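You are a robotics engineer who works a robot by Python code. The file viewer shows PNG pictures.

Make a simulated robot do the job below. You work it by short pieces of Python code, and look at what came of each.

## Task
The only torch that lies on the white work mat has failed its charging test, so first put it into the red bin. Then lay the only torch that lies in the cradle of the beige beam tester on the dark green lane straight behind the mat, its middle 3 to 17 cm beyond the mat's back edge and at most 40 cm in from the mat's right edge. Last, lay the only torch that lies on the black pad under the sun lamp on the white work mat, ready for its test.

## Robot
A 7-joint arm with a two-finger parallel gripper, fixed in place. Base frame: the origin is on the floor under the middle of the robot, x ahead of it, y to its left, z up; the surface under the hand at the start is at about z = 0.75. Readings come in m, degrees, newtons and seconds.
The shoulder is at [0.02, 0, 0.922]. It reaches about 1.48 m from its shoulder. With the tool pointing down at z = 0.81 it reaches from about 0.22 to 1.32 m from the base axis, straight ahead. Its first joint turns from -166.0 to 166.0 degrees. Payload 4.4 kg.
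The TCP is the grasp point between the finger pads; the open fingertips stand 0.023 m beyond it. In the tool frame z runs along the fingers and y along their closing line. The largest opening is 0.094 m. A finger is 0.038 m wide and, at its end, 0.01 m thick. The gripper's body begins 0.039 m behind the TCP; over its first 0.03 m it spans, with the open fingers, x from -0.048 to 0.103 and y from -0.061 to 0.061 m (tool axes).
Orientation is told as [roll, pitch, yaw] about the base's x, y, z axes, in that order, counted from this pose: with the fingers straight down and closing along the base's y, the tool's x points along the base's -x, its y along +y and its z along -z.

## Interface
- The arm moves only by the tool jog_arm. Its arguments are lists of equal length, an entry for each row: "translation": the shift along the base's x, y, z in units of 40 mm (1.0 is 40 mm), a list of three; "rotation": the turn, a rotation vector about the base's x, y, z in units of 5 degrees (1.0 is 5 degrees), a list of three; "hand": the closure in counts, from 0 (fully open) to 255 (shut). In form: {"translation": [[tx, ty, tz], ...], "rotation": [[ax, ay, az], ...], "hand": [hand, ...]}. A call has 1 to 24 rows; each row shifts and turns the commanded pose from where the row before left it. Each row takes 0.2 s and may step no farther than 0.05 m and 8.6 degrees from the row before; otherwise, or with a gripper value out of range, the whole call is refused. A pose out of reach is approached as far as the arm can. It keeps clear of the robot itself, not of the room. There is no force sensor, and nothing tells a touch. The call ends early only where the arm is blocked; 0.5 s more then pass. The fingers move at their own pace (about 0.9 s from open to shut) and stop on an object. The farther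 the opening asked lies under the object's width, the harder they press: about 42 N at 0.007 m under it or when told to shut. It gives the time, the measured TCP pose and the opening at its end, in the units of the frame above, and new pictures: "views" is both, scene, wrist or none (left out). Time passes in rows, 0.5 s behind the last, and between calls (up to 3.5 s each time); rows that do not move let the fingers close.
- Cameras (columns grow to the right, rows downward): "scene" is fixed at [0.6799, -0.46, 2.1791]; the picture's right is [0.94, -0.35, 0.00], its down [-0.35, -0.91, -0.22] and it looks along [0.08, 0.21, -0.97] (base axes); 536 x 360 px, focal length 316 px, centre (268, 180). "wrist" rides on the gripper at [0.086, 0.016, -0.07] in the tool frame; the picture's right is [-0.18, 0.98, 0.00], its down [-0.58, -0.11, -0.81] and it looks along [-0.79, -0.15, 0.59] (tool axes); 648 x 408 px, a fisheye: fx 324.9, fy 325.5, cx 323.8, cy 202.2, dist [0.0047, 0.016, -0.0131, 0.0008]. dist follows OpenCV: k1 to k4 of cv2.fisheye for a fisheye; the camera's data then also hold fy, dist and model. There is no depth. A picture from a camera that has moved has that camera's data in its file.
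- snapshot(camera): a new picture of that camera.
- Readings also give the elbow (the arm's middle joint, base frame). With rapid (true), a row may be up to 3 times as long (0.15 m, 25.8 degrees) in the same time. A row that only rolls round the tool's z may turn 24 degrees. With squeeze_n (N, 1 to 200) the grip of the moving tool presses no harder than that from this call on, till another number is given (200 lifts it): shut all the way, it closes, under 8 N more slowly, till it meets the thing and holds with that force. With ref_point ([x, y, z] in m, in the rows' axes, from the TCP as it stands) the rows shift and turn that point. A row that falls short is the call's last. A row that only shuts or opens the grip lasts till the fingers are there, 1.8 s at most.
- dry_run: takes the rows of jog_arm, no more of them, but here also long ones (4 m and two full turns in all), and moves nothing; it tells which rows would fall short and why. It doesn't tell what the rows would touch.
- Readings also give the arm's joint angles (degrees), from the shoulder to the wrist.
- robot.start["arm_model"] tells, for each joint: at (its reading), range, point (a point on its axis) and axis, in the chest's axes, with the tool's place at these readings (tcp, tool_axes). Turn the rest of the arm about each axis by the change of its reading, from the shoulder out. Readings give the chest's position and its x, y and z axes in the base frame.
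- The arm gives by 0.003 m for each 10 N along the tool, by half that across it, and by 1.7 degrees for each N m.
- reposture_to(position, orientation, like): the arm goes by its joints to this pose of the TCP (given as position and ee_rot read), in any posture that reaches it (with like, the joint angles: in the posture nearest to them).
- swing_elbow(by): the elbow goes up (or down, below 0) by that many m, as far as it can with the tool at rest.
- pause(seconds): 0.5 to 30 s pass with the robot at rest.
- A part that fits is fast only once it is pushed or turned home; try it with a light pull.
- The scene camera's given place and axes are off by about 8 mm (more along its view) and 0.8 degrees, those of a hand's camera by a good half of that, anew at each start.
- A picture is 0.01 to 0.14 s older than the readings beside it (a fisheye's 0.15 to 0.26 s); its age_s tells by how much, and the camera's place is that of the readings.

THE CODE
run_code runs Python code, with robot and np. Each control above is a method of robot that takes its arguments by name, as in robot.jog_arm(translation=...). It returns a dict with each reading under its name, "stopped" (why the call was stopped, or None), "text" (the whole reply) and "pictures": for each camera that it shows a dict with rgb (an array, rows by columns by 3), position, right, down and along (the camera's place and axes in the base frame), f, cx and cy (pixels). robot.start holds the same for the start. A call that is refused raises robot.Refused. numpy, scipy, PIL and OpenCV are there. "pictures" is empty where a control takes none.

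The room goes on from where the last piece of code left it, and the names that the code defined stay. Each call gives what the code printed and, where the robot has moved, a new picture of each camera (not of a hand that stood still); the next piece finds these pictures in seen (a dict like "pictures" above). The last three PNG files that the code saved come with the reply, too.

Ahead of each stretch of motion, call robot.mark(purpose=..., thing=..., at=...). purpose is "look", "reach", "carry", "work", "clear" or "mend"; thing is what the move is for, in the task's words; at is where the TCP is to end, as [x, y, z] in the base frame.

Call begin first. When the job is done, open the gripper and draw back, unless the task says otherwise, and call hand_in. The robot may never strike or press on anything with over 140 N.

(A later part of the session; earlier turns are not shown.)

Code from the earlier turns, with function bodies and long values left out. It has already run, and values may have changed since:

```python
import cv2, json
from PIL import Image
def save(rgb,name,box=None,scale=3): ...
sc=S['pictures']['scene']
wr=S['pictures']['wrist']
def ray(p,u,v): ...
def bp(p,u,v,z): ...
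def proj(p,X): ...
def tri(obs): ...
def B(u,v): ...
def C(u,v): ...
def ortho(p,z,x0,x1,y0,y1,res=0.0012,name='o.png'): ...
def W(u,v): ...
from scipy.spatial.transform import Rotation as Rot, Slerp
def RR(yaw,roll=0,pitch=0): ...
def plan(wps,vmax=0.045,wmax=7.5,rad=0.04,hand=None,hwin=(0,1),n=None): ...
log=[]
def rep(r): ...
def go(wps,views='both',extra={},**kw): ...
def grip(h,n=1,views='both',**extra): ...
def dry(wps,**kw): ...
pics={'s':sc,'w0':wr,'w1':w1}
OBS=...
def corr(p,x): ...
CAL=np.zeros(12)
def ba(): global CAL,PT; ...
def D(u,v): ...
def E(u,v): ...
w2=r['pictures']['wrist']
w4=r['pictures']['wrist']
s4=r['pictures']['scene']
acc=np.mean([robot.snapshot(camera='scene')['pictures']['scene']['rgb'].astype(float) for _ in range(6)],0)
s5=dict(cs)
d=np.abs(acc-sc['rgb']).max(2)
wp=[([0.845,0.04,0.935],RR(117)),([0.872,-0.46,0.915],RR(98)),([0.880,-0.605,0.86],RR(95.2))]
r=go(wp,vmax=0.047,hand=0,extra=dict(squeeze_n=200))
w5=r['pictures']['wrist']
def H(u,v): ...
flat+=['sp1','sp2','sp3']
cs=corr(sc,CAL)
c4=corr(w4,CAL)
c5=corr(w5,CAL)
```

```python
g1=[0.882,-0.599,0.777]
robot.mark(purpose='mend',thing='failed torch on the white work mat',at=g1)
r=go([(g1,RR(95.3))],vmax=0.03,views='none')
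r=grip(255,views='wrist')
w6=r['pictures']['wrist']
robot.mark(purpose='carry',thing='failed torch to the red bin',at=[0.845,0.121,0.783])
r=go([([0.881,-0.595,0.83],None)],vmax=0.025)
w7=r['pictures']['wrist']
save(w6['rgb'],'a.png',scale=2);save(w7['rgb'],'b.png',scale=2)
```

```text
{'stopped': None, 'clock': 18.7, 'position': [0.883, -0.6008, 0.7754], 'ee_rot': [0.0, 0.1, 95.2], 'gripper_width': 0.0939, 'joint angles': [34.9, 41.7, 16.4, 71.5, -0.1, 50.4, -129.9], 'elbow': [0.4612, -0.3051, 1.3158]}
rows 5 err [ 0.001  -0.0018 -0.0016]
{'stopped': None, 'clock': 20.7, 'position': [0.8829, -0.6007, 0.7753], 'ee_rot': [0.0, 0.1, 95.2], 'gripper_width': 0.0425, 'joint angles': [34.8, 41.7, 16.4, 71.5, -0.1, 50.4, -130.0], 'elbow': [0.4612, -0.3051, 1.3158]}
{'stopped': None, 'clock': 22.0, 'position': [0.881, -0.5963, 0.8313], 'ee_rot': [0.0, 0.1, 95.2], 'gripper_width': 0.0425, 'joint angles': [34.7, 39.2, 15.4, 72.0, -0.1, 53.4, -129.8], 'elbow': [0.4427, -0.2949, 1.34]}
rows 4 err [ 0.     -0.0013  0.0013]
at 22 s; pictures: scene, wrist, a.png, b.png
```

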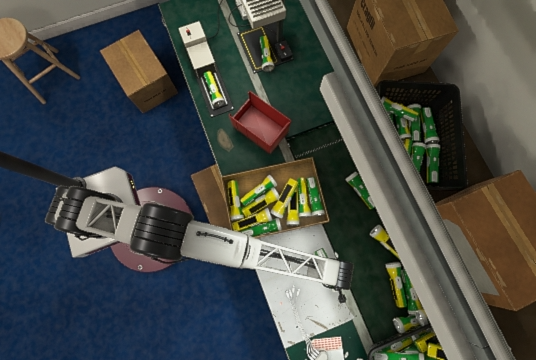

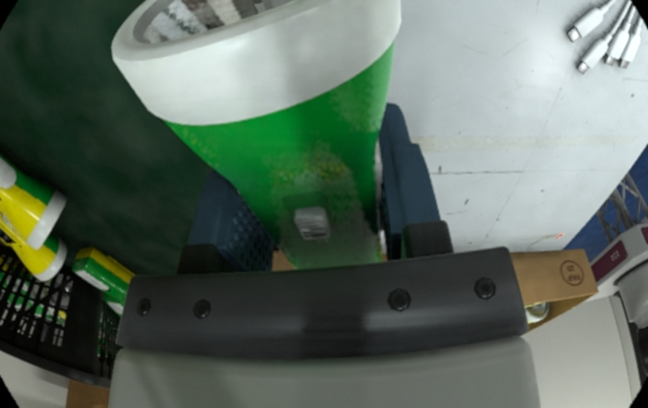

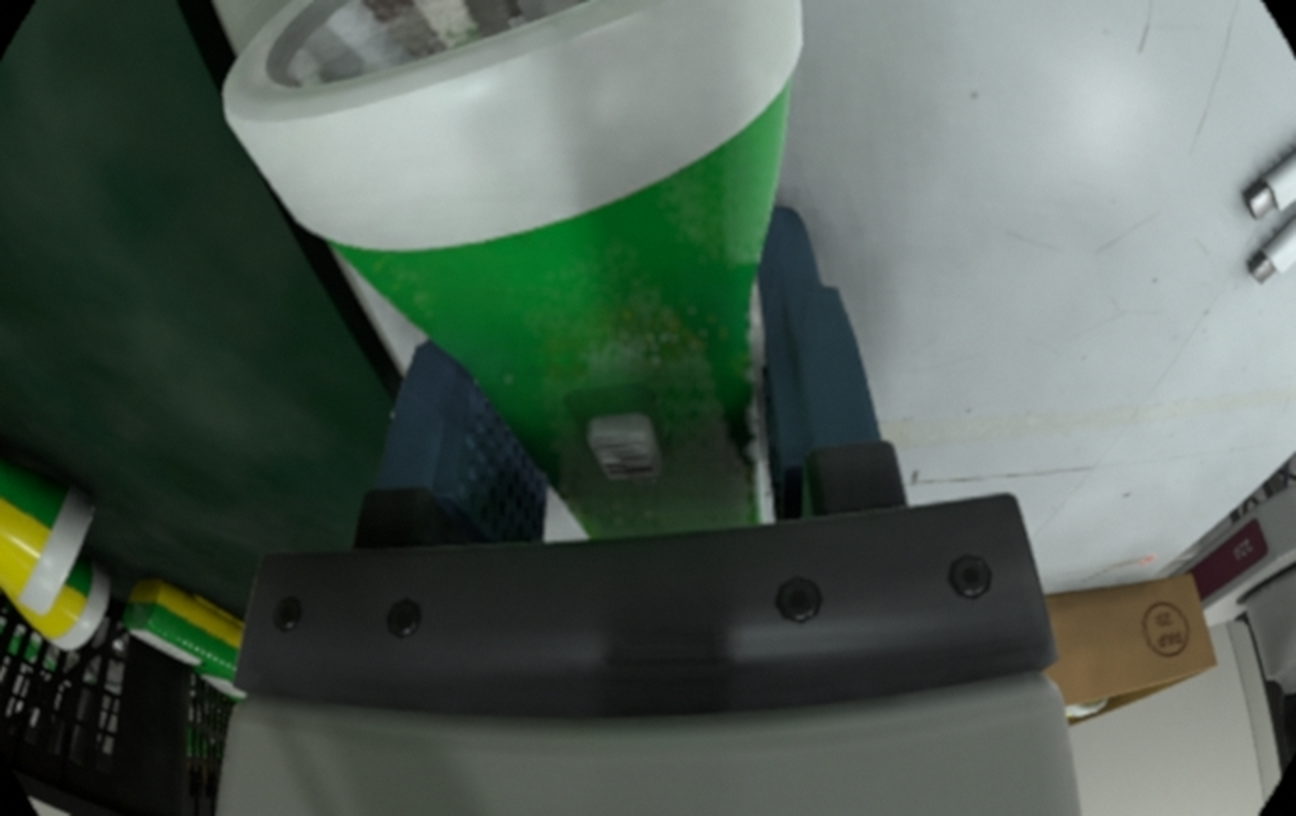

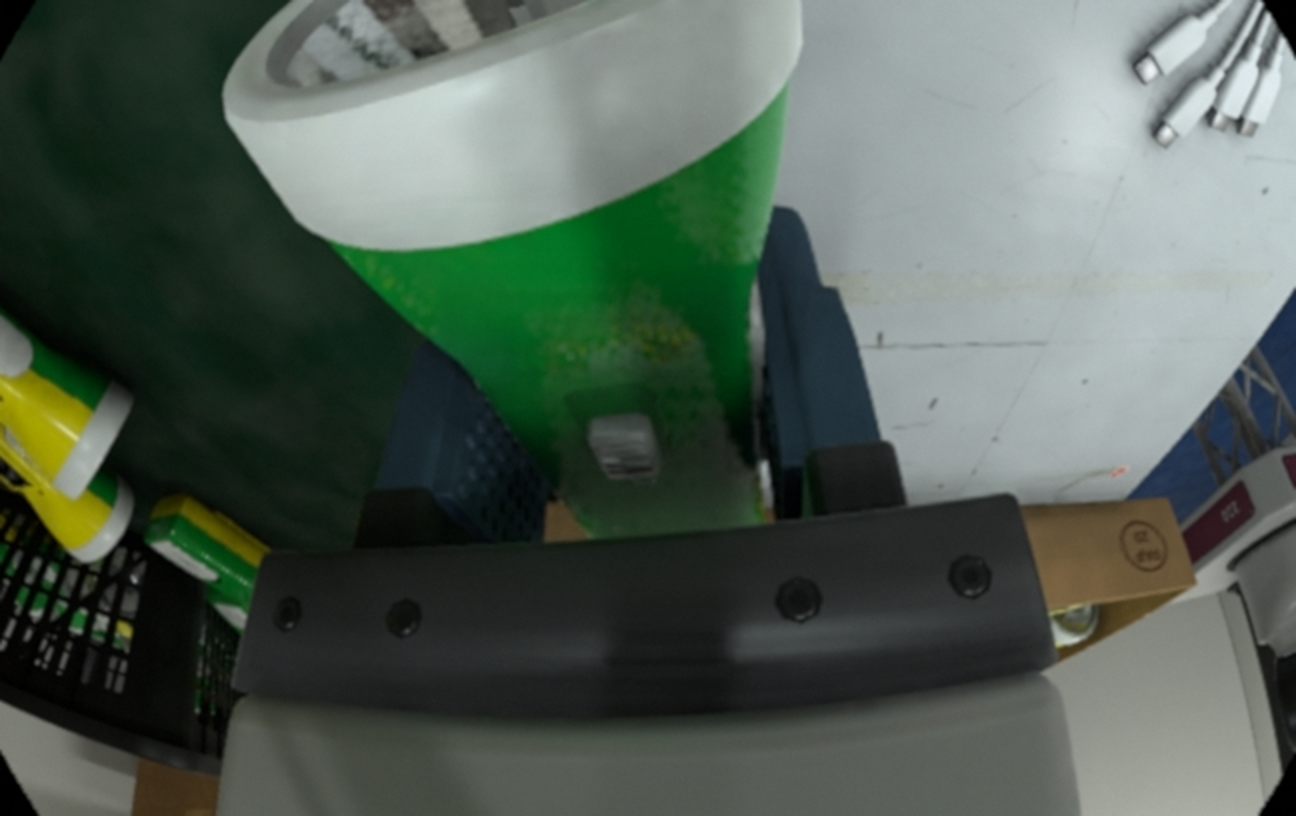

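```python
def toolM(rot): return Rot.from_euler('xyz',rot,degrees=True).as_matrix()@np.diag([-1,1,-1])
def overlay(p,pos,rot,box,scale,name):
    im=Image.fromarray(np.clip(255*(p['rgb']/255)**.7,0,255).astype(np.uint8)).crop(box); im=np.asarray(im.resize((im.width*scale,im.height*scale),Image.LANCZOS)).copy()
    cp=corr(p,CAL);M=toolM(rot)
    def px(q): return tuple(((proj(cp,np.array(pos)+M@np.array(q))[0]+.5-box[:2])*scale).astype(int))
    for z,col in((-.039,(0,255,0)),(-.07,(255,255,0)),(-.097,(0,255,255))):
        Q=[px([x,y,z]) for x,y in((-.048,-.061),(.103,-.061),(.103,.061),(-.048,.061))]
        cv2.polylines(im,[np.array(Q)],True,col,1)
    cv2.circle(im,px([.086,.016,-.07]),4,(255,0,255),-1);cv2.circle(im,px([0,0,0]),4,(255,0,255),-1)
    Image.fromarray(im).save(name)
overlay(s4,[0.8377,0.1285,0.9231],[-.3,-.1,120.3],(230,70,295,135),15,'a.png')
rr_=log[-1];overlay(rr_['pictures']['scene'],rr_['position'],rr_['ee_rot'],(310,248,375,313),15,'b.png')
```

```text
at 22 s; pictures: a.png, b.png
```

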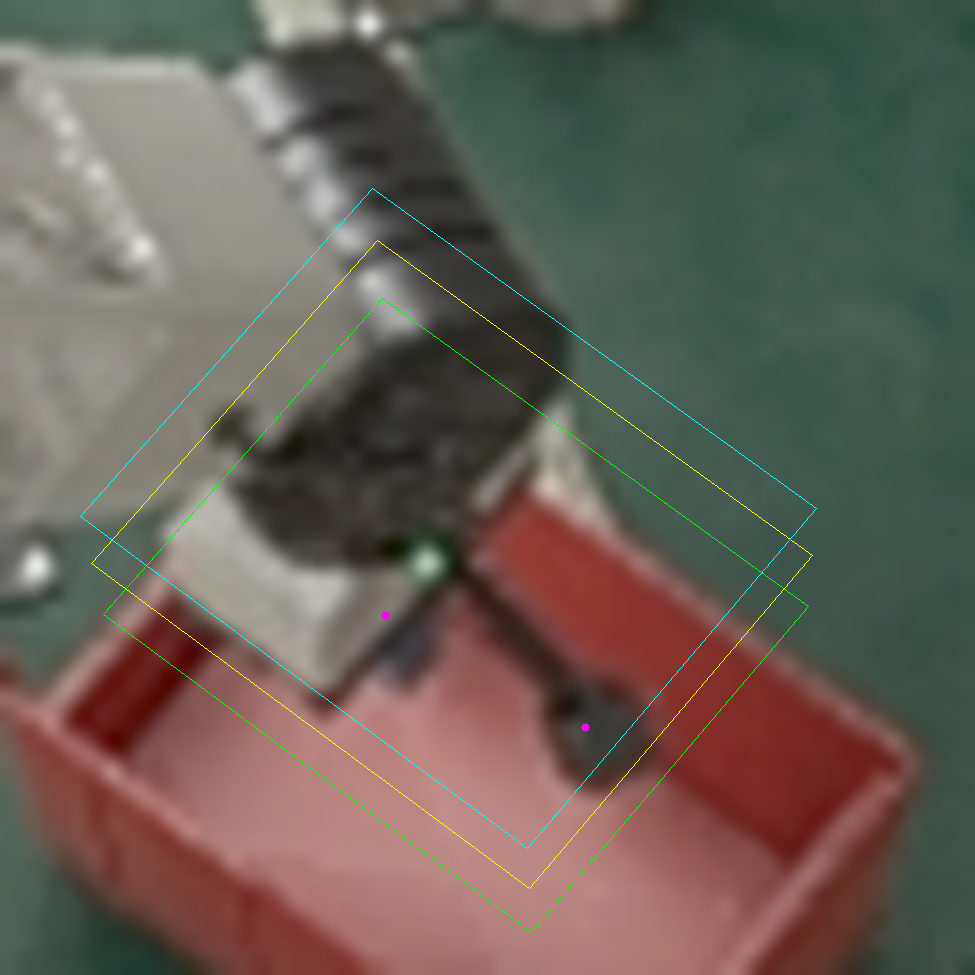

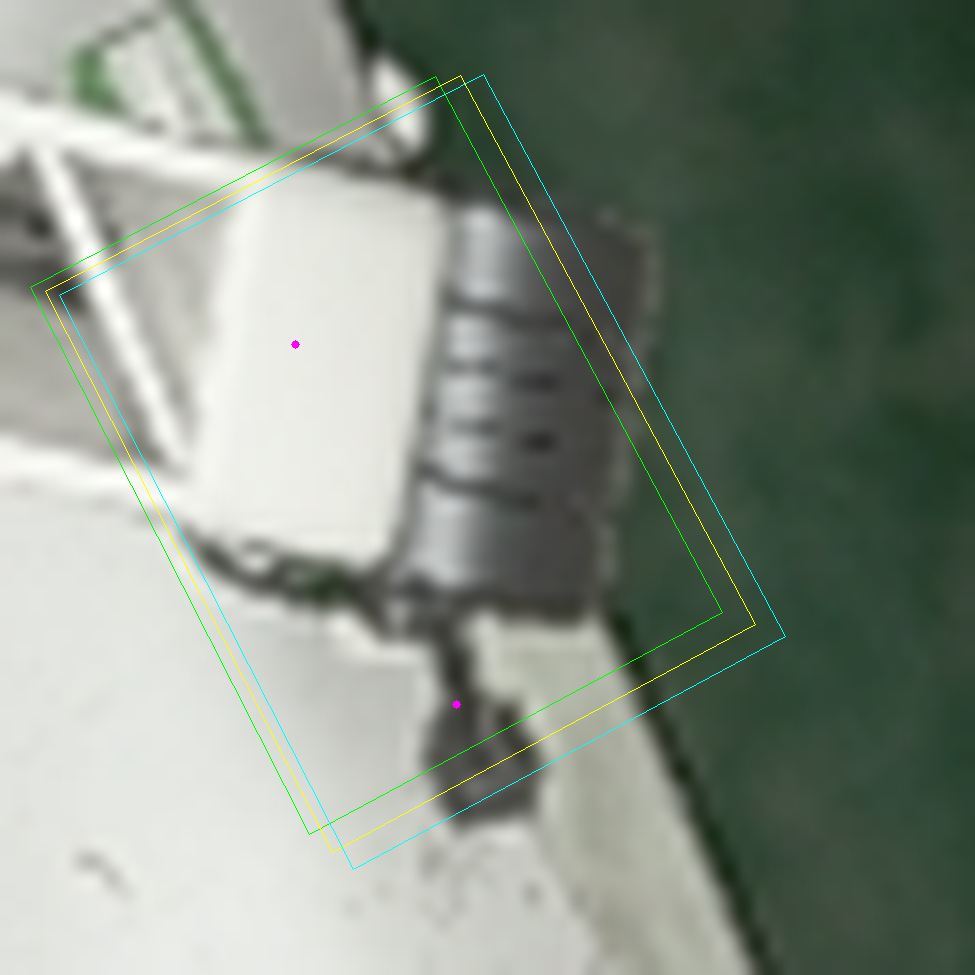

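```python
wp=[([0.878,-0.56,0.885],RR(96)),([0.870,-0.42,0.92],RR(100)),([0.850,0.03,0.93],RR(118,pitch=2)),([0.8465,0.1185,0.912],RR(120.6,pitch=2.5))]
r=go(wp,vmax=0.042)
w8=r['pictures']['wrist'];s8=r['pictures']['scene']
save(w8['rgb'],'a.png',scale=2);save(s8['rgb'],'b.png',(210,60,310,160),10)
```

```text
{'stopped': None, 'clock': 26.4, 'position': [0.845, 0.1196, 0.9121], 'ee_rot': [0.0, 2.3, 120.6], 'gripper_width': 0.0425, 'joint angles': [-8.7, 15.9, 22.7, 94.6, -2.9, 45.9, -109.9], 'elbow': [0.3591, 0.0535, 1.4798]}
rows 20 err [-0.0015  0.0011  0.0001]
at 26 s; pictures: scene, wrist, a.png, b.png
```

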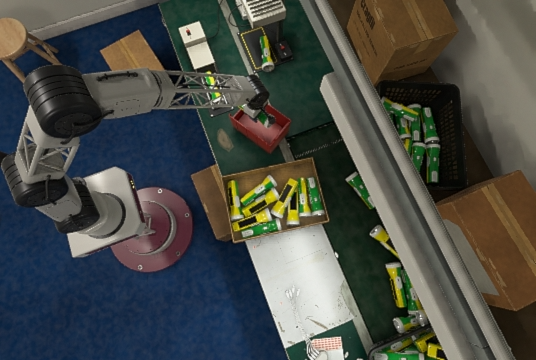

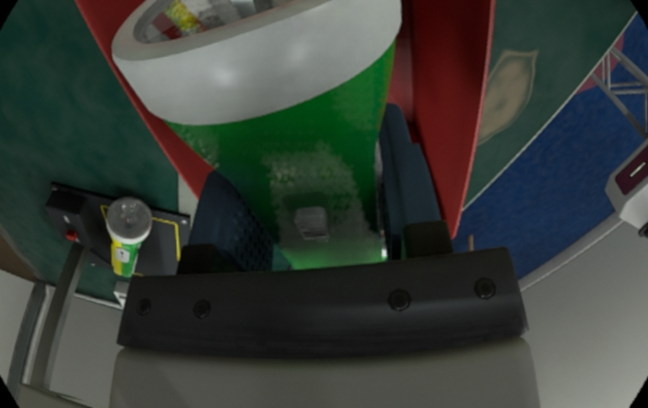

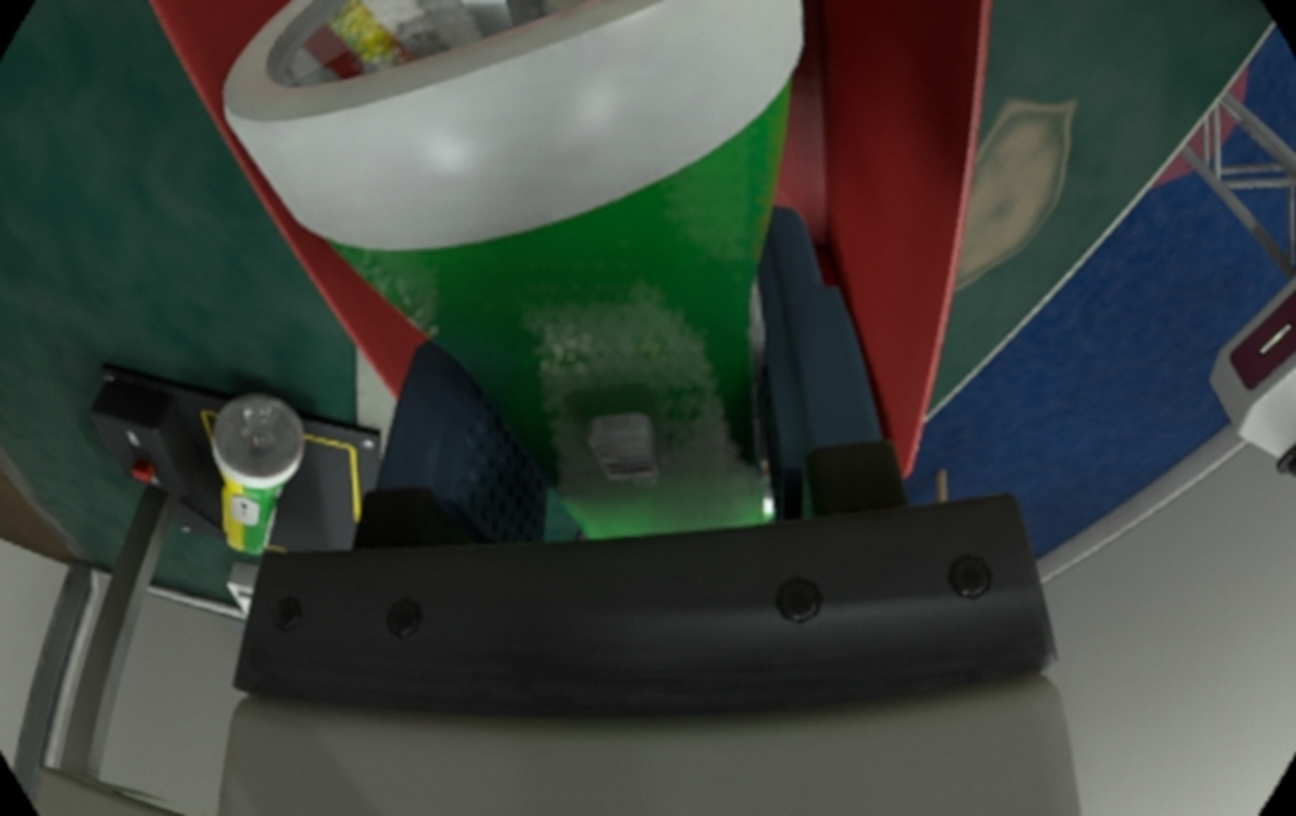

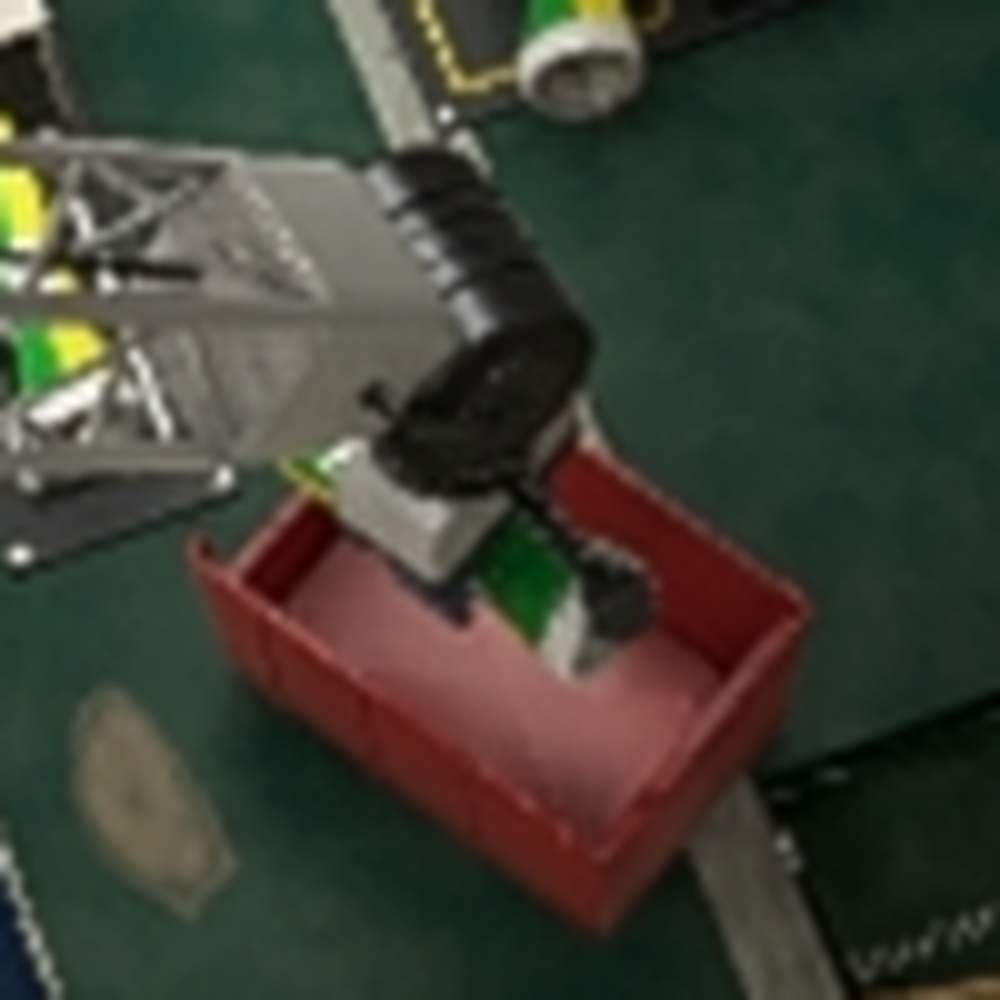

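```python
r=go([([0.8465,0.119,0.784],None)],vmax=0.022)
w9=r['pictures']['wrist'];s9=r['pictures']['scene']
save(s9['rgb'],'b.png',(210,60,310,160),10)
c9=corr(w9,CAL)
print(proj(c9,PT['binD']),proj(c9,PT['binC']))
```

```text
{'stopped': None, 'clock': 28.5, 'position': [0.8472, 0.1154, 0.7831], 'ee_rot': [0.0, 2.3, 120.6], 'gripper_width': 0.0425, 'joint angles': [-8.4, 22.9, 24.8, 94.8, -3.5, 36.7, -109.4], 'elbow': [0.4281, 0.0601, 1.4269]}
rows 8 err [ 0.0007 -0.0036 -0.0009]
[[492.1314 436.8372]] [[234.336  440.0987]]
at 29 s; pictures: scene, wrist, b.png
```

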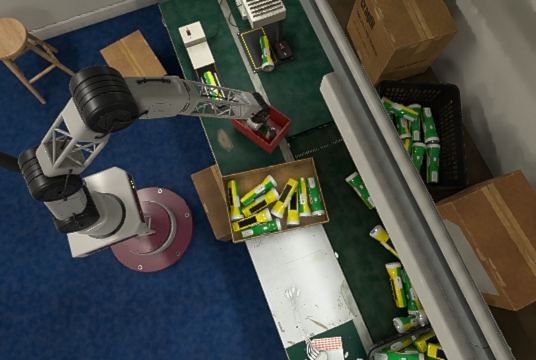

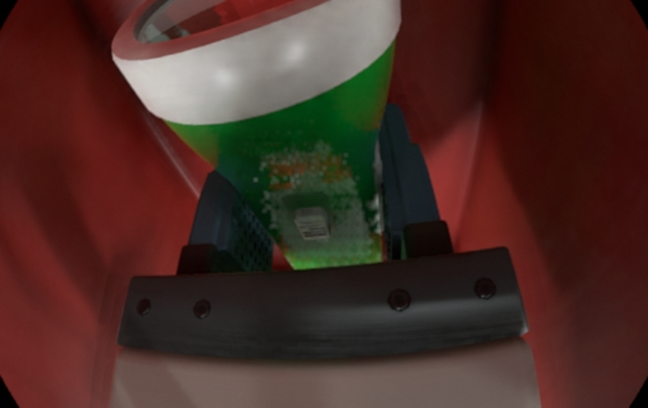

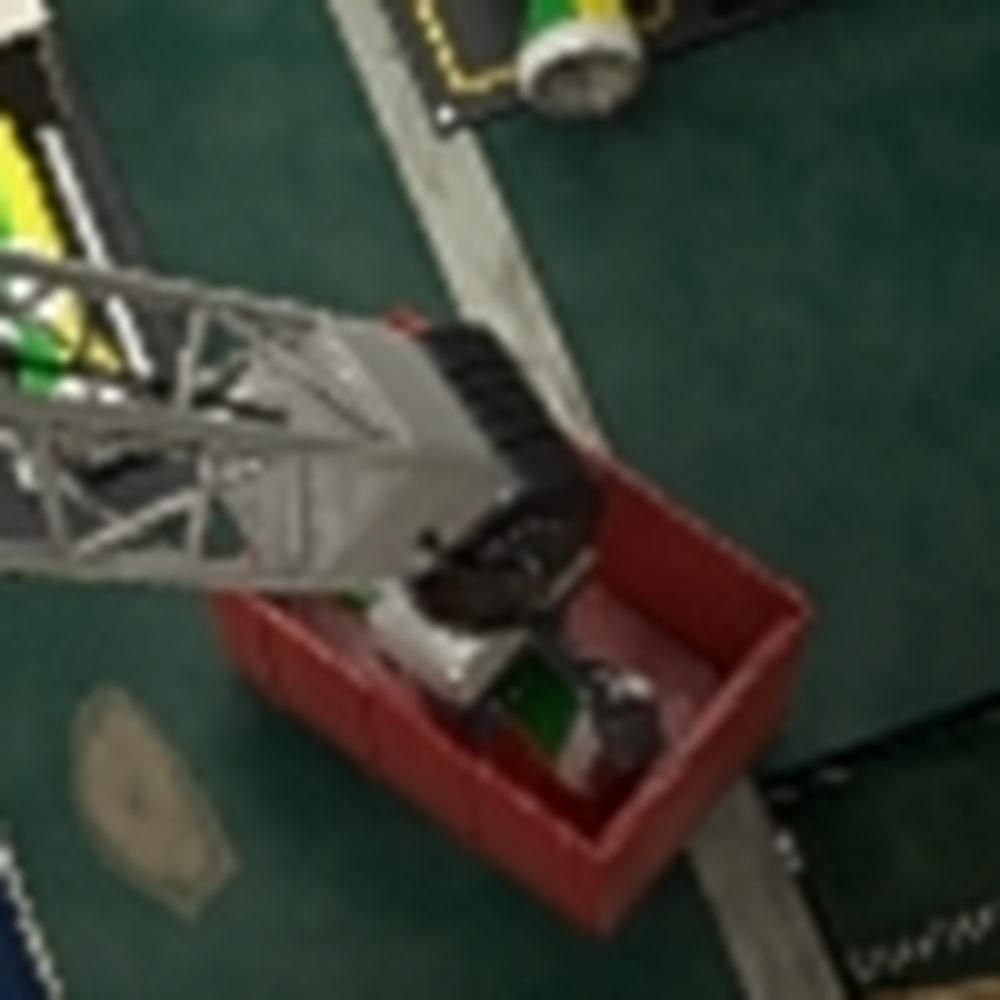

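```python
save(np.clip(255*(sc['rgb']/255)**.8,0,255),'a.png',(175,15,245,120),10)
ortho(cs,.785,.6,.82,.22,.80,.0005,'b.png')
save(np.clip(255*(w4['rgb']/255)**.7,0,255),'c.png',(330,140,450,260),8)
print('head2',tri([(cs,*B(352,622)),(c4,*W(957,512))]))
print('head3',tri([(cs,*B(651,410)),(c4,*W(318,494))]))
print('oval3',tri([(cs,*B(637,318)),(c4,*W(303,590))]))
print('tail3',tri([(cs,*B(622,218)),(c4,*W(305,643))]))
```

```text
head2 (array([0.7046, 0.2945, 0.7846]), [array([ 0.1, -0.1]), array([ 0.5, -0.3])])
head3 (array([0.9944, 0.3822, 0.7867]), [array([0.2, 0. ]), array([0.6, 0.3])])
oval3 (array([1.0101, 0.4542, 0.8048]), [array([0.2, 0. ]), array([0.5, 0.2])])
tail3 (array([1.0334, 0.5535, 0.7961]), [array([-0.1,  0. ]), array([-0.3, -0.1])])
at 29 s; pictures: a.png, b.png, c.png
```

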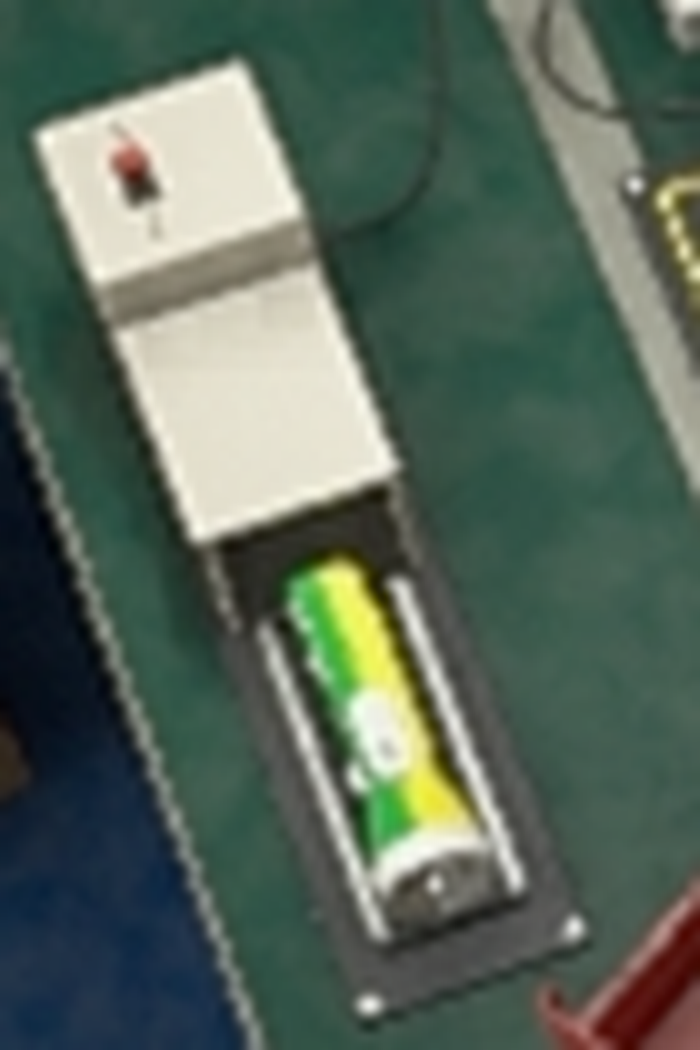

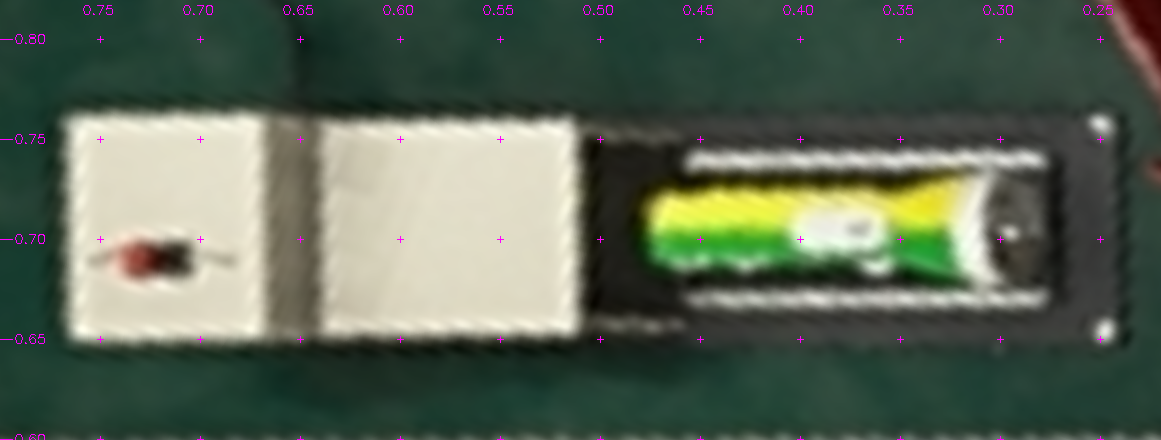

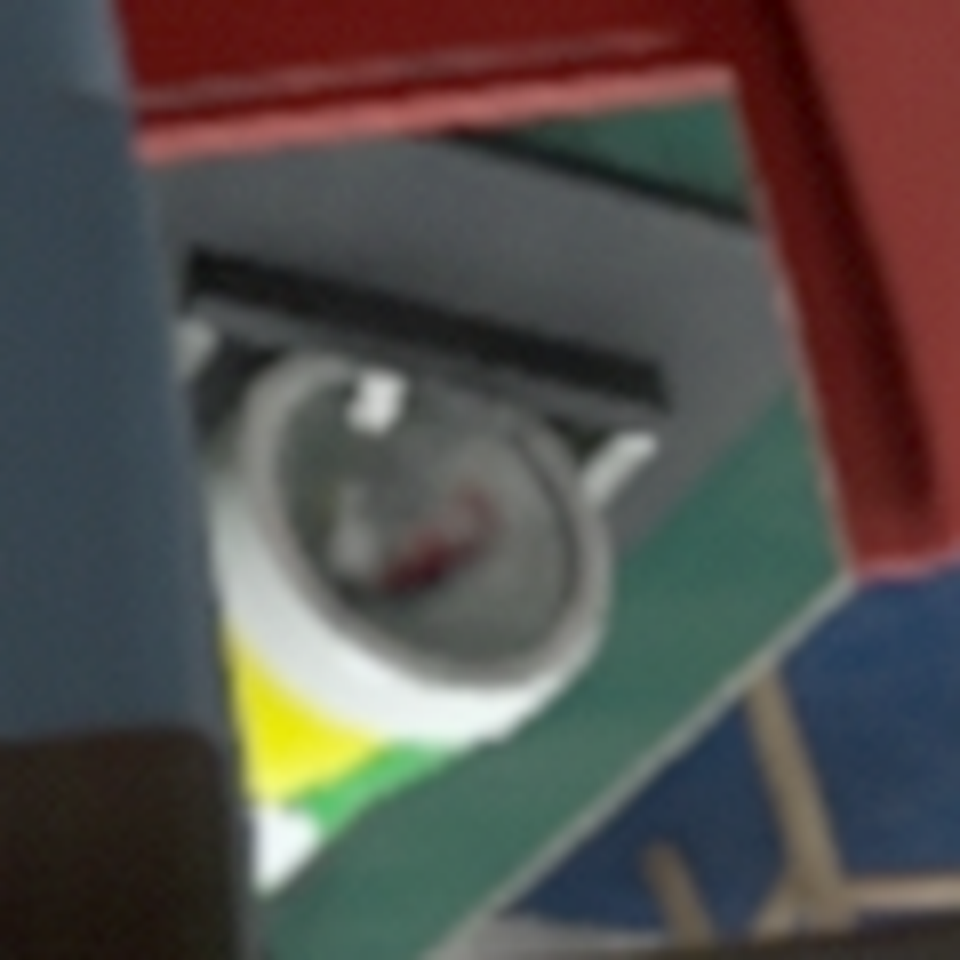

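```python
robot.mark(purpose='clear',thing='failed torch in the red bin',at=[0.845,0.122,0.91])
r=grip(75,views='none')
robot.mark(purpose='reach',thing='torch in the cradle of the beam tester',at=[0.705,0.395,0.79])
wp=[([0.845,0.122,0.915],None),([0.765,0.265,0.925],RR(104)),([0.705,0.375,0.875],RR(90))]
r=go(wp,vmax=0.04,rad=0.03)
w10=r['pictures']['wrist'];s10=r['pictures']['scene']
save(w10['rgb'],'a.png',scale=2.5);save(s10['rgb'],'b.png',(210,60,310,160),10)
c10=corr(w10,CAL);ortho(c10,.785,.6,.82,.28,.55,.0003,'c.png')
```

```text
{'stopped': None, 'clock': 29.3, 'position': [0.8472, 0.1154, 0.7831], 'ee_rot': [0.0, 2.2, 120.6], 'gripper_width': 0.0661, 'joint angles': [-8.4, 22.9, 24.8, 94.8, -3.5, 36.7, -109.4], 'elbow': [0.4281, 0.0601, 1.4269]}
{'stopped': None, 'clock': 32.4, 'position': [0.7084, 0.373, 0.8757], 'ee_rot': [-0.3, -0.2, 90.2], 'gripper_width': 0.0661, 'joint angles': [-28.5, 13.9, 24.4, 100.0, -0.1, 41.4, -61.6], 'elbow': [0.308, 0.1586, 1.4848]}
rows 13 err [ 0.0034 -0.002   0.0007]
at 32 s; pictures: scene, wrist, a.png, b.png, c.png
```

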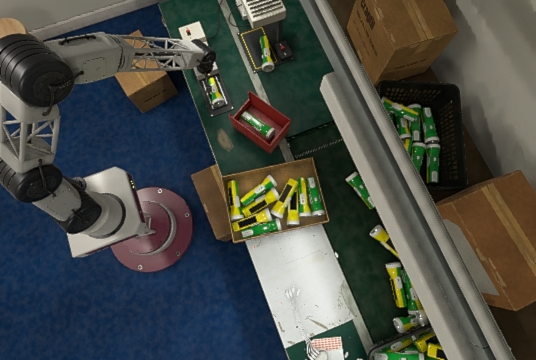

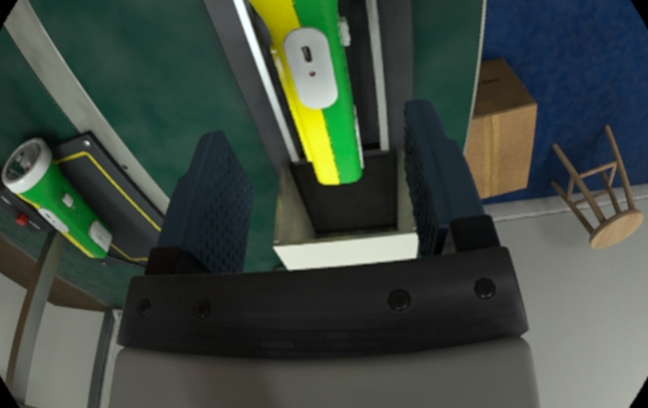

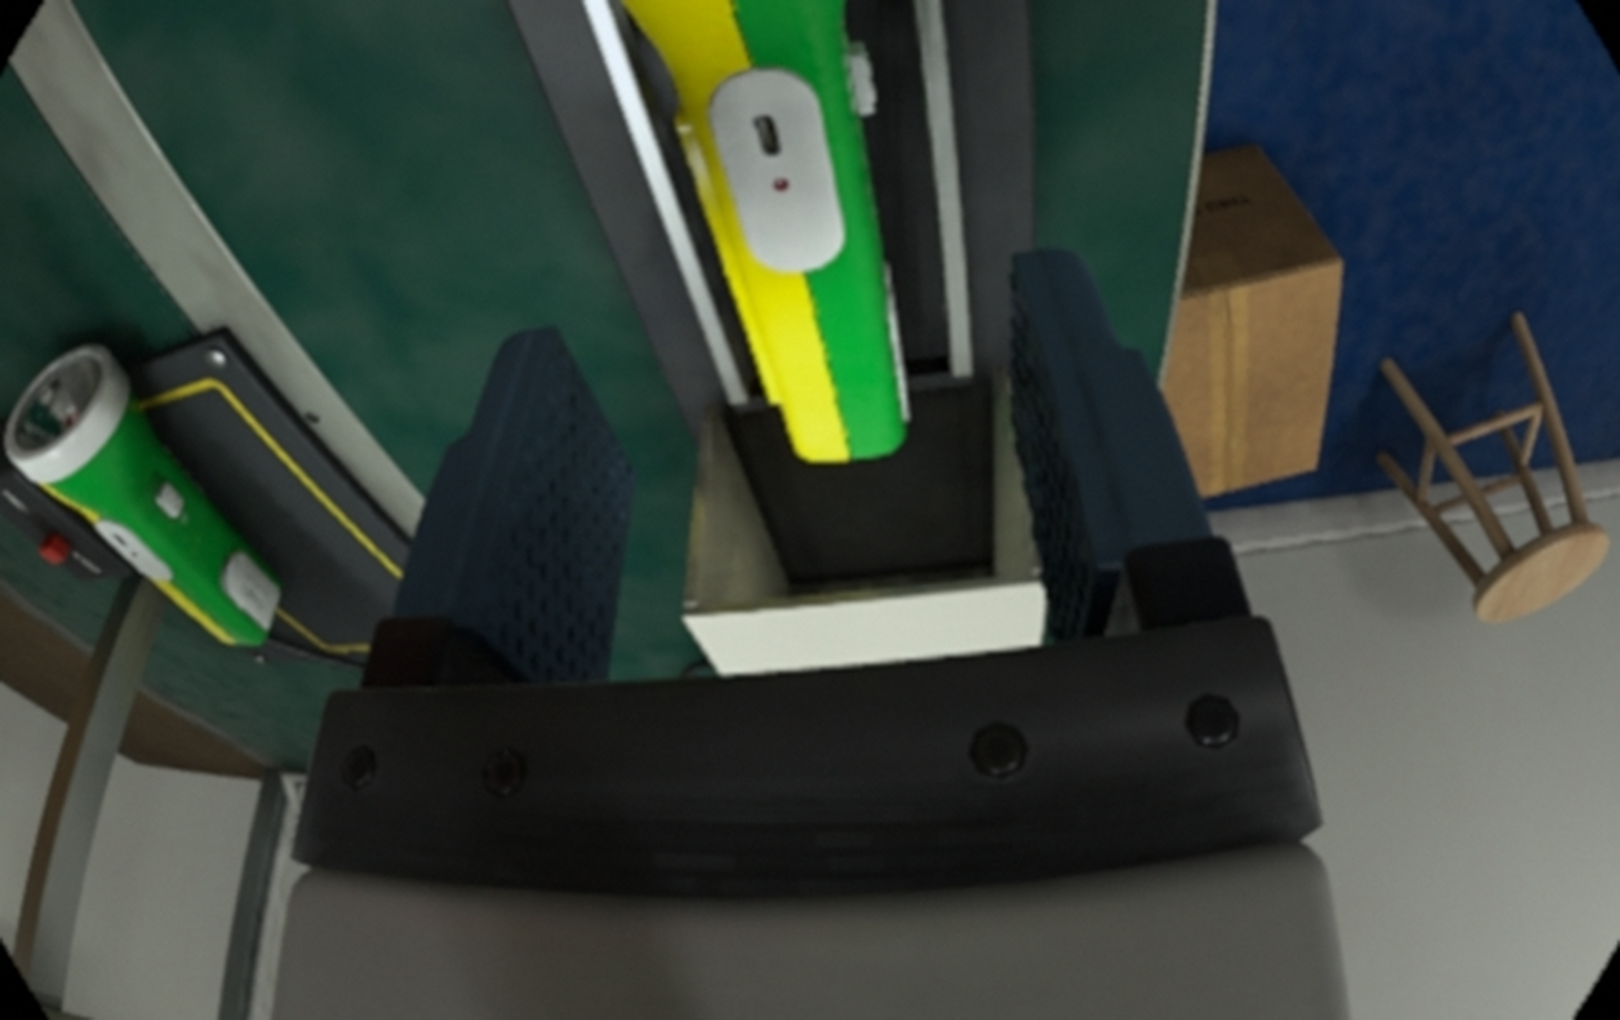

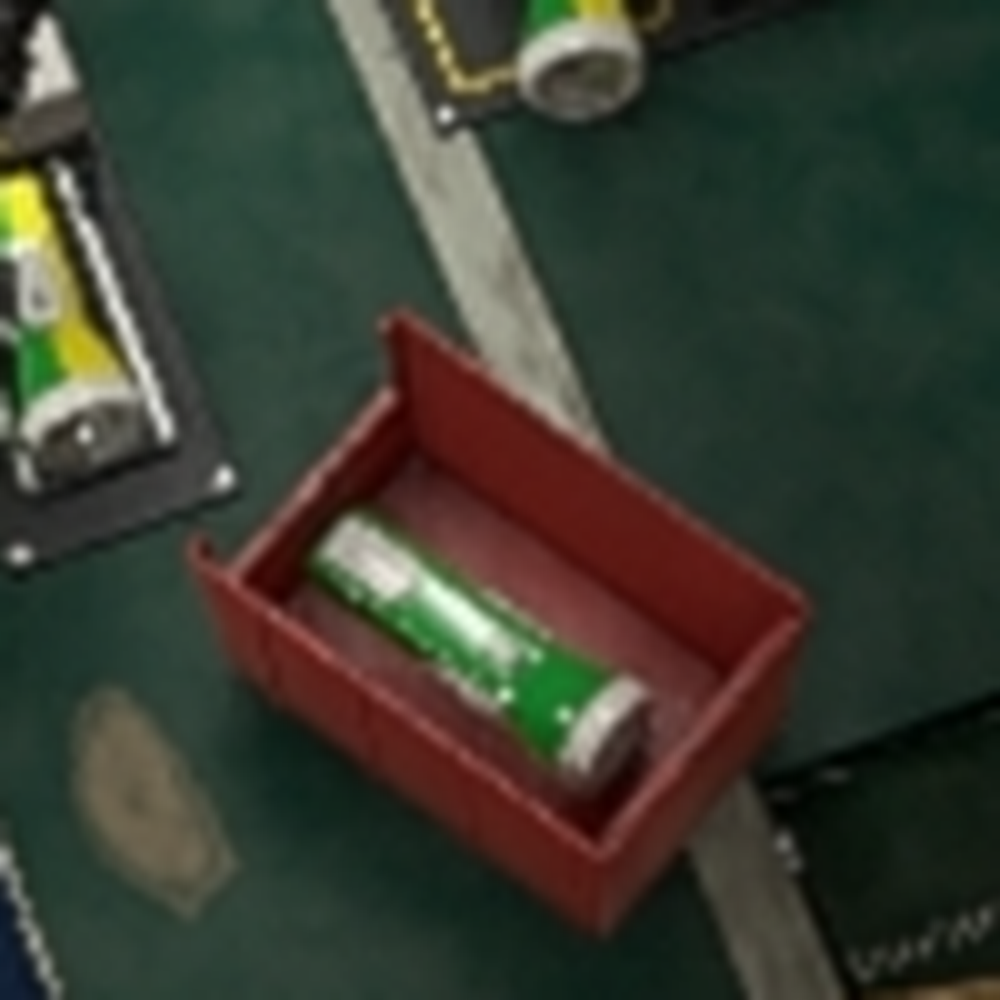

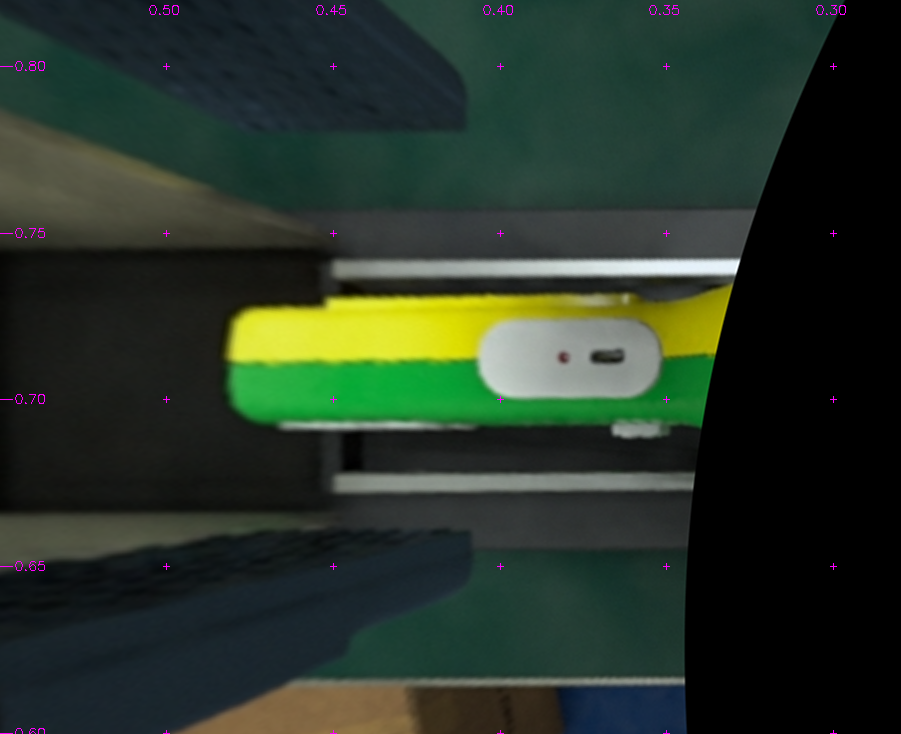

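```python
def F(u,v): return (175+u/10-.5,15+v/10-.5)
pics['w10']=w10
OBS['padFL']['w10']=W(217,358);OBS['yelFR']['w10']=W(214,383);OBS['lampsw']['w10']=W(54,549)
OBS['port2']={'s':F(390,748),'w10':W(767,135)}
OBS['sw2']={'s':F(356,776),'w10':W(863,80)}
OBS['railA']={'s':F(396,578),'w10':W(738,402)}
OBS['railB']={'s':F(265,622),'w10':W(962,376)}
OBS['hoodA']={'s':F(402,466),'w10':W(684,617)}
OBS['hoodB']={'s':F(193,546),'w10':W(1043,584)}
OBS['port3']={'s':B(641,322),'w10':W(120,538),'w4':W(302,585)}
OBS['head3']={'s':B(651,410),'w10':W(55,405),'w4':W(318,494)}
ba()
cs=corr(sc,CAL);c4=corr(w4,CAL);c10=corr(w10,CAL)
for n,uv,z in [('sw near',(858,43),.781),('sw far',(868,115),.781),('label near',(886,265),.788),('label far',(907,420),.788),('panel near',(680,125),.79),('panel far',(772,405),.788),('green edge',(868,150),.783),('green edge2',(884,250),.783),('tail',(850,462),.795),('seam',(812,300),.798),('seam',(848,455),.795)]:
    print(n,bp(c10,*W(*uv),z))
```

```text
cost 13.923928344776492 cal [-0.0025 -0.0018  0.0163] [ 0.5096 -0.263   0.6425] [ 0.0019 -0.0007 -0.0031] [-0.0929  0.096   0.2189] zmat 0.7518818701763572
reddot [ 0.6491 -0.6489  0.7519] {'s': [-0.0, -0.5], 'w0': [0.4, -0.3], 'w1': [-0.5, -0.3], 'w5': [1.6, -0.0]}
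blackdot [ 0.6758 -0.7593  0.752 ] {'s': [-0.1, -0.2], 'w0': [-0.1, -0.3], 'w1': [-0.3, -0.3]}
whitebit [ 0.9465 -0.5547  0.7539] {'s': [0.2, 0.4], 'w0': [-0.0, -0.4], 'w1': [-0.0, -0.9], 'w5': [0.6, 1.2]}
dot [ 0.8878 -0.4437  0.7518] {'s': [0.1, 0.2], 'w0': [0.1, 0.1], 'w1': [-0.3, -0.6], 'w5': [1.1, 1.0]}
dot2 [ 0.9068 -0.5338  0.7519] {'s': [-0.1, -0.0], 'w0': [0.2, -0.2], 'w1': [-0.1, 0.0], 'w5': [0.8, 0.4]}
smudge [ 0.7844 -0.7148  0.7517] {'s': [0.2, -0.0], 'w0': [0.2, 0.2], 'w1': [-0.0, -0.1], 'w2': [-0.2, -0.7]}
switch1 [ 0.8838 -0.7468  0.7946] {'s': [-0.1, -0.1], 'w0': [-0.2, -0.3], 'w1': [-0.2, -0.3]}
matFR [ 0.6029 -0.8177  0.7519] {'s': [-0.1, 0.2], 'w0': [0.6, -0.2]}
boxBR [ 0.9627 -0.4102  0.8151] {'s': [0.0, -0.0], 'w0': [-0.0, -0.1]}
binB [0.9743 0.0501 0.8752] {'s': [-0.0, -0.0], 'w0': [-0.2, 0.1]}
binC [0.8539 0.2523 0.874 ] {'s': [-0.3, 0.2], 'w0': [-0.5, -0.1], 'w4': [-1.0, 0.9]}
binD [0.7274 0.1729 0.8771] {'s': [0.1, 0.0], 'w0': [0.0, 0.2], 'w4': [-0.8, 0.8]}
lampsw [1.1015 0.4551 0.7972] {'s': [0.4, 0.1], 'w0': [-0.2, -0.0], 'w4': [-0.1, 0.1], 'w10': [0.1, 0.4]}
tbase2 [0.7616 0.2615 0.7579] {'s': [-0.1, -0.0], 'w0': [-0.1, 0.3]}
sp1 [ 0.8457 -0.7497  0.7519] {'w1': [-0.4, -0.5], 'w2': [-0.3, -0.6]}
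sp2 [ 0.8443 -0.7141  0.7519] {'w1': [0.1, -0.2], 'w2': [-0.5, -0.7]}
sp3 [ 0.7242 -0.6939  0.7519] {'w1': [-0.2, -0.2], 'w2': [-0.2, -0.6]}
binA [ 0.8441 -0.0257  0.8759] {'s': [-0.1, -0.1], 'w0': [-0.2, 0.2]}
padFL [0.9317 0.4064 0.7593] {'s': [0.1, -0.2], 'w0': [0.2, 0.8], 'w4': [-0.5, 0.6], 'w10': [0.4, -0.7]}
padBR [1.1347 0.4068 0.7586] {'s': [-0.4, -0.1], 'w4': [-0.7, 0.3]}
yelFR [0.9439 0.417  0.759 ] {'s': [-0.3, 0.1], 'w4': [-1.3, 1.0], 'w10': [0.5, -0.8]}
yelFL [0.9428 0.6314 0.7589] {'s': [0.1, -0.0], 'w4': [-0.4, 0.5]}
port2 [0.7078 0.3535 0.8113] {'s': [-0.0, 0.2], 'w10': [0.7, -0.5]}
sw2 [0.6889 0.3415 0.8202] {'s': [0.1, -0.0], 'w10': [0.8, -0.6]}
railA [0.7439 0.4659 0.7681] {'s': [0.4, 0.1], 'w10': [0.6, -0.3]}
railB [0.6726 0.4696 0.7651] {'s': [-0.3, 0.2], 'w10': [0.4, -0.3]}
hoodA [0.7593 0.4779 0.8374] {'s': [-0.5, -0.1], 'w10': [0.4, -0.5]}
hoodB [0.6597 0.4699 0.8421] {'s': [0.8, -0.4], 'w10': [0.7, -0.5]}
port3 [1.0114 0.4452 0.8061] {'s': [-0.1, 0.4], 'w10': [0.3, 0.3], 'w4': [-0.6, -0.0]}
head3 [0.9965 0.3817 0.7881] {'s': [0.2, -0.4], 'w10': [0.3, -1.0], 'w4': [-0.7, 1.1]}
sw near [0.6896 0.3505 0.781 ]
sw far [0.69  0.368 0.781]
label near [0.6912 0.4053 0.788 ]
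label far [0.6915 0.4622 0.788 ]
panel near [0.7288 0.3582 0.79  ]
panel far [0.7288 0.449  0.788 ]
green edge [0.6912 0.3759 0.783 ]
green edge2 [0.6912 0.4044 0.783 ]
tail [0.7097 0.4699 0.795 ]
seam [0.7092 0.4051 0.798 ]
seam [0.7098 0.4666 0.795 ]
at 32 s; pictures: none, as the robot has not moved
```

```python
def G(u,v): return (330+u/8-.5,140+v/8-.5)
print('rail end near',tri([(cs,*F(380,937)),(c4,*G(638,438))]))
print('rail end far',tri([(cs,*F(519,889)),(c4,*G(195,325))]))
# rail lines in w10 and w4 for several heights
for z in (.760,.764,.768,.772):
    print(z,'w10',bp(c10,*W(930,20),z)[0],bp(c10,*W(600,10),z)[0],'w4',bp(c4,*G(620,460),z)[0],bp(c4,*G(188,345),z)[0],'scene',bp(cs,*F(322,780),z)[0],bp(cs,*F(457,735),z)[0])
print('end wall top',bp(c4,*G(668,405),.764),'bottom',bp(c4,*G(660,372),.757))
```

```text
rail end near (array([0.6719, 0.2861, 0.7693]), [array([0. , 0.1]), array([-0.3,  0.3])])
rail end far (array([0.7426, 0.2863, 0.768 ]), [array([0. , 0.1]), array([-0.2,  0.2])])
0.76 w10 0.672518233995252 0.7464795438114464 w4 0.6635743597577617 0.7373538368008714 scene 0.6728856387434322 0.7425137132622188
0.764 w10 0.672835836615387 0.7452092802474138 w4 0.6669995947607086 0.7395168861315795 scene 0.6729043755586444 0.7423340203666009
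0.768 w10 0.6731534392355221 0.7439390166833811 w4 0.6704248297636556 0.7416799354622875 scene 0.6729231123738565 0.742154327470983
0.772 w10 0.6734710418556571 0.7426687531193484 w4 0.6738500647666025 0.7438429847929955 scene 0.6729418491890686 0.741974634575365
end wall top [0.6672 0.2826 0.764 ] bottom [0.6667 0.2835 0.757 ]
at 32 s; pictures: none, as the robot has not moved
```

```python
g2=[0.7085,0.393,0.795]
robot.mark(purpose='reach',thing='torch in the cradle of the beam tester',at=g2)
r=go([([0.708,0.391,0.83],RR(90)),(g2,None)],vmax=0.026,rad=0.015,views='wrist')
w11=r['pictures']['wrist'];c11=corr(w11,CAL)
save(w11['rgb'],'a.png',scale=2.5)
ortho(c11,.782,.65,.77,.32,.47,.0002,'b.png')
```

```text
{'stopped': None, 'clock': 33.7, 'position': [0.7107, 0.3902, 0.7955], 'ee_rot': [-0.3, -0.2, 90.2], 'gripper_width': 0.0661, 'joint angles': [-29.5, 18.5, 26.9, 98.2, -0.1, 36.1, -60.7], 'elbow': [0.3549, 0.1886, 1.4466]}
rows 5 err [ 0.0022 -0.0028  0.0005]
at 34 s; pictures: scene, wrist, a.png, b.png
```

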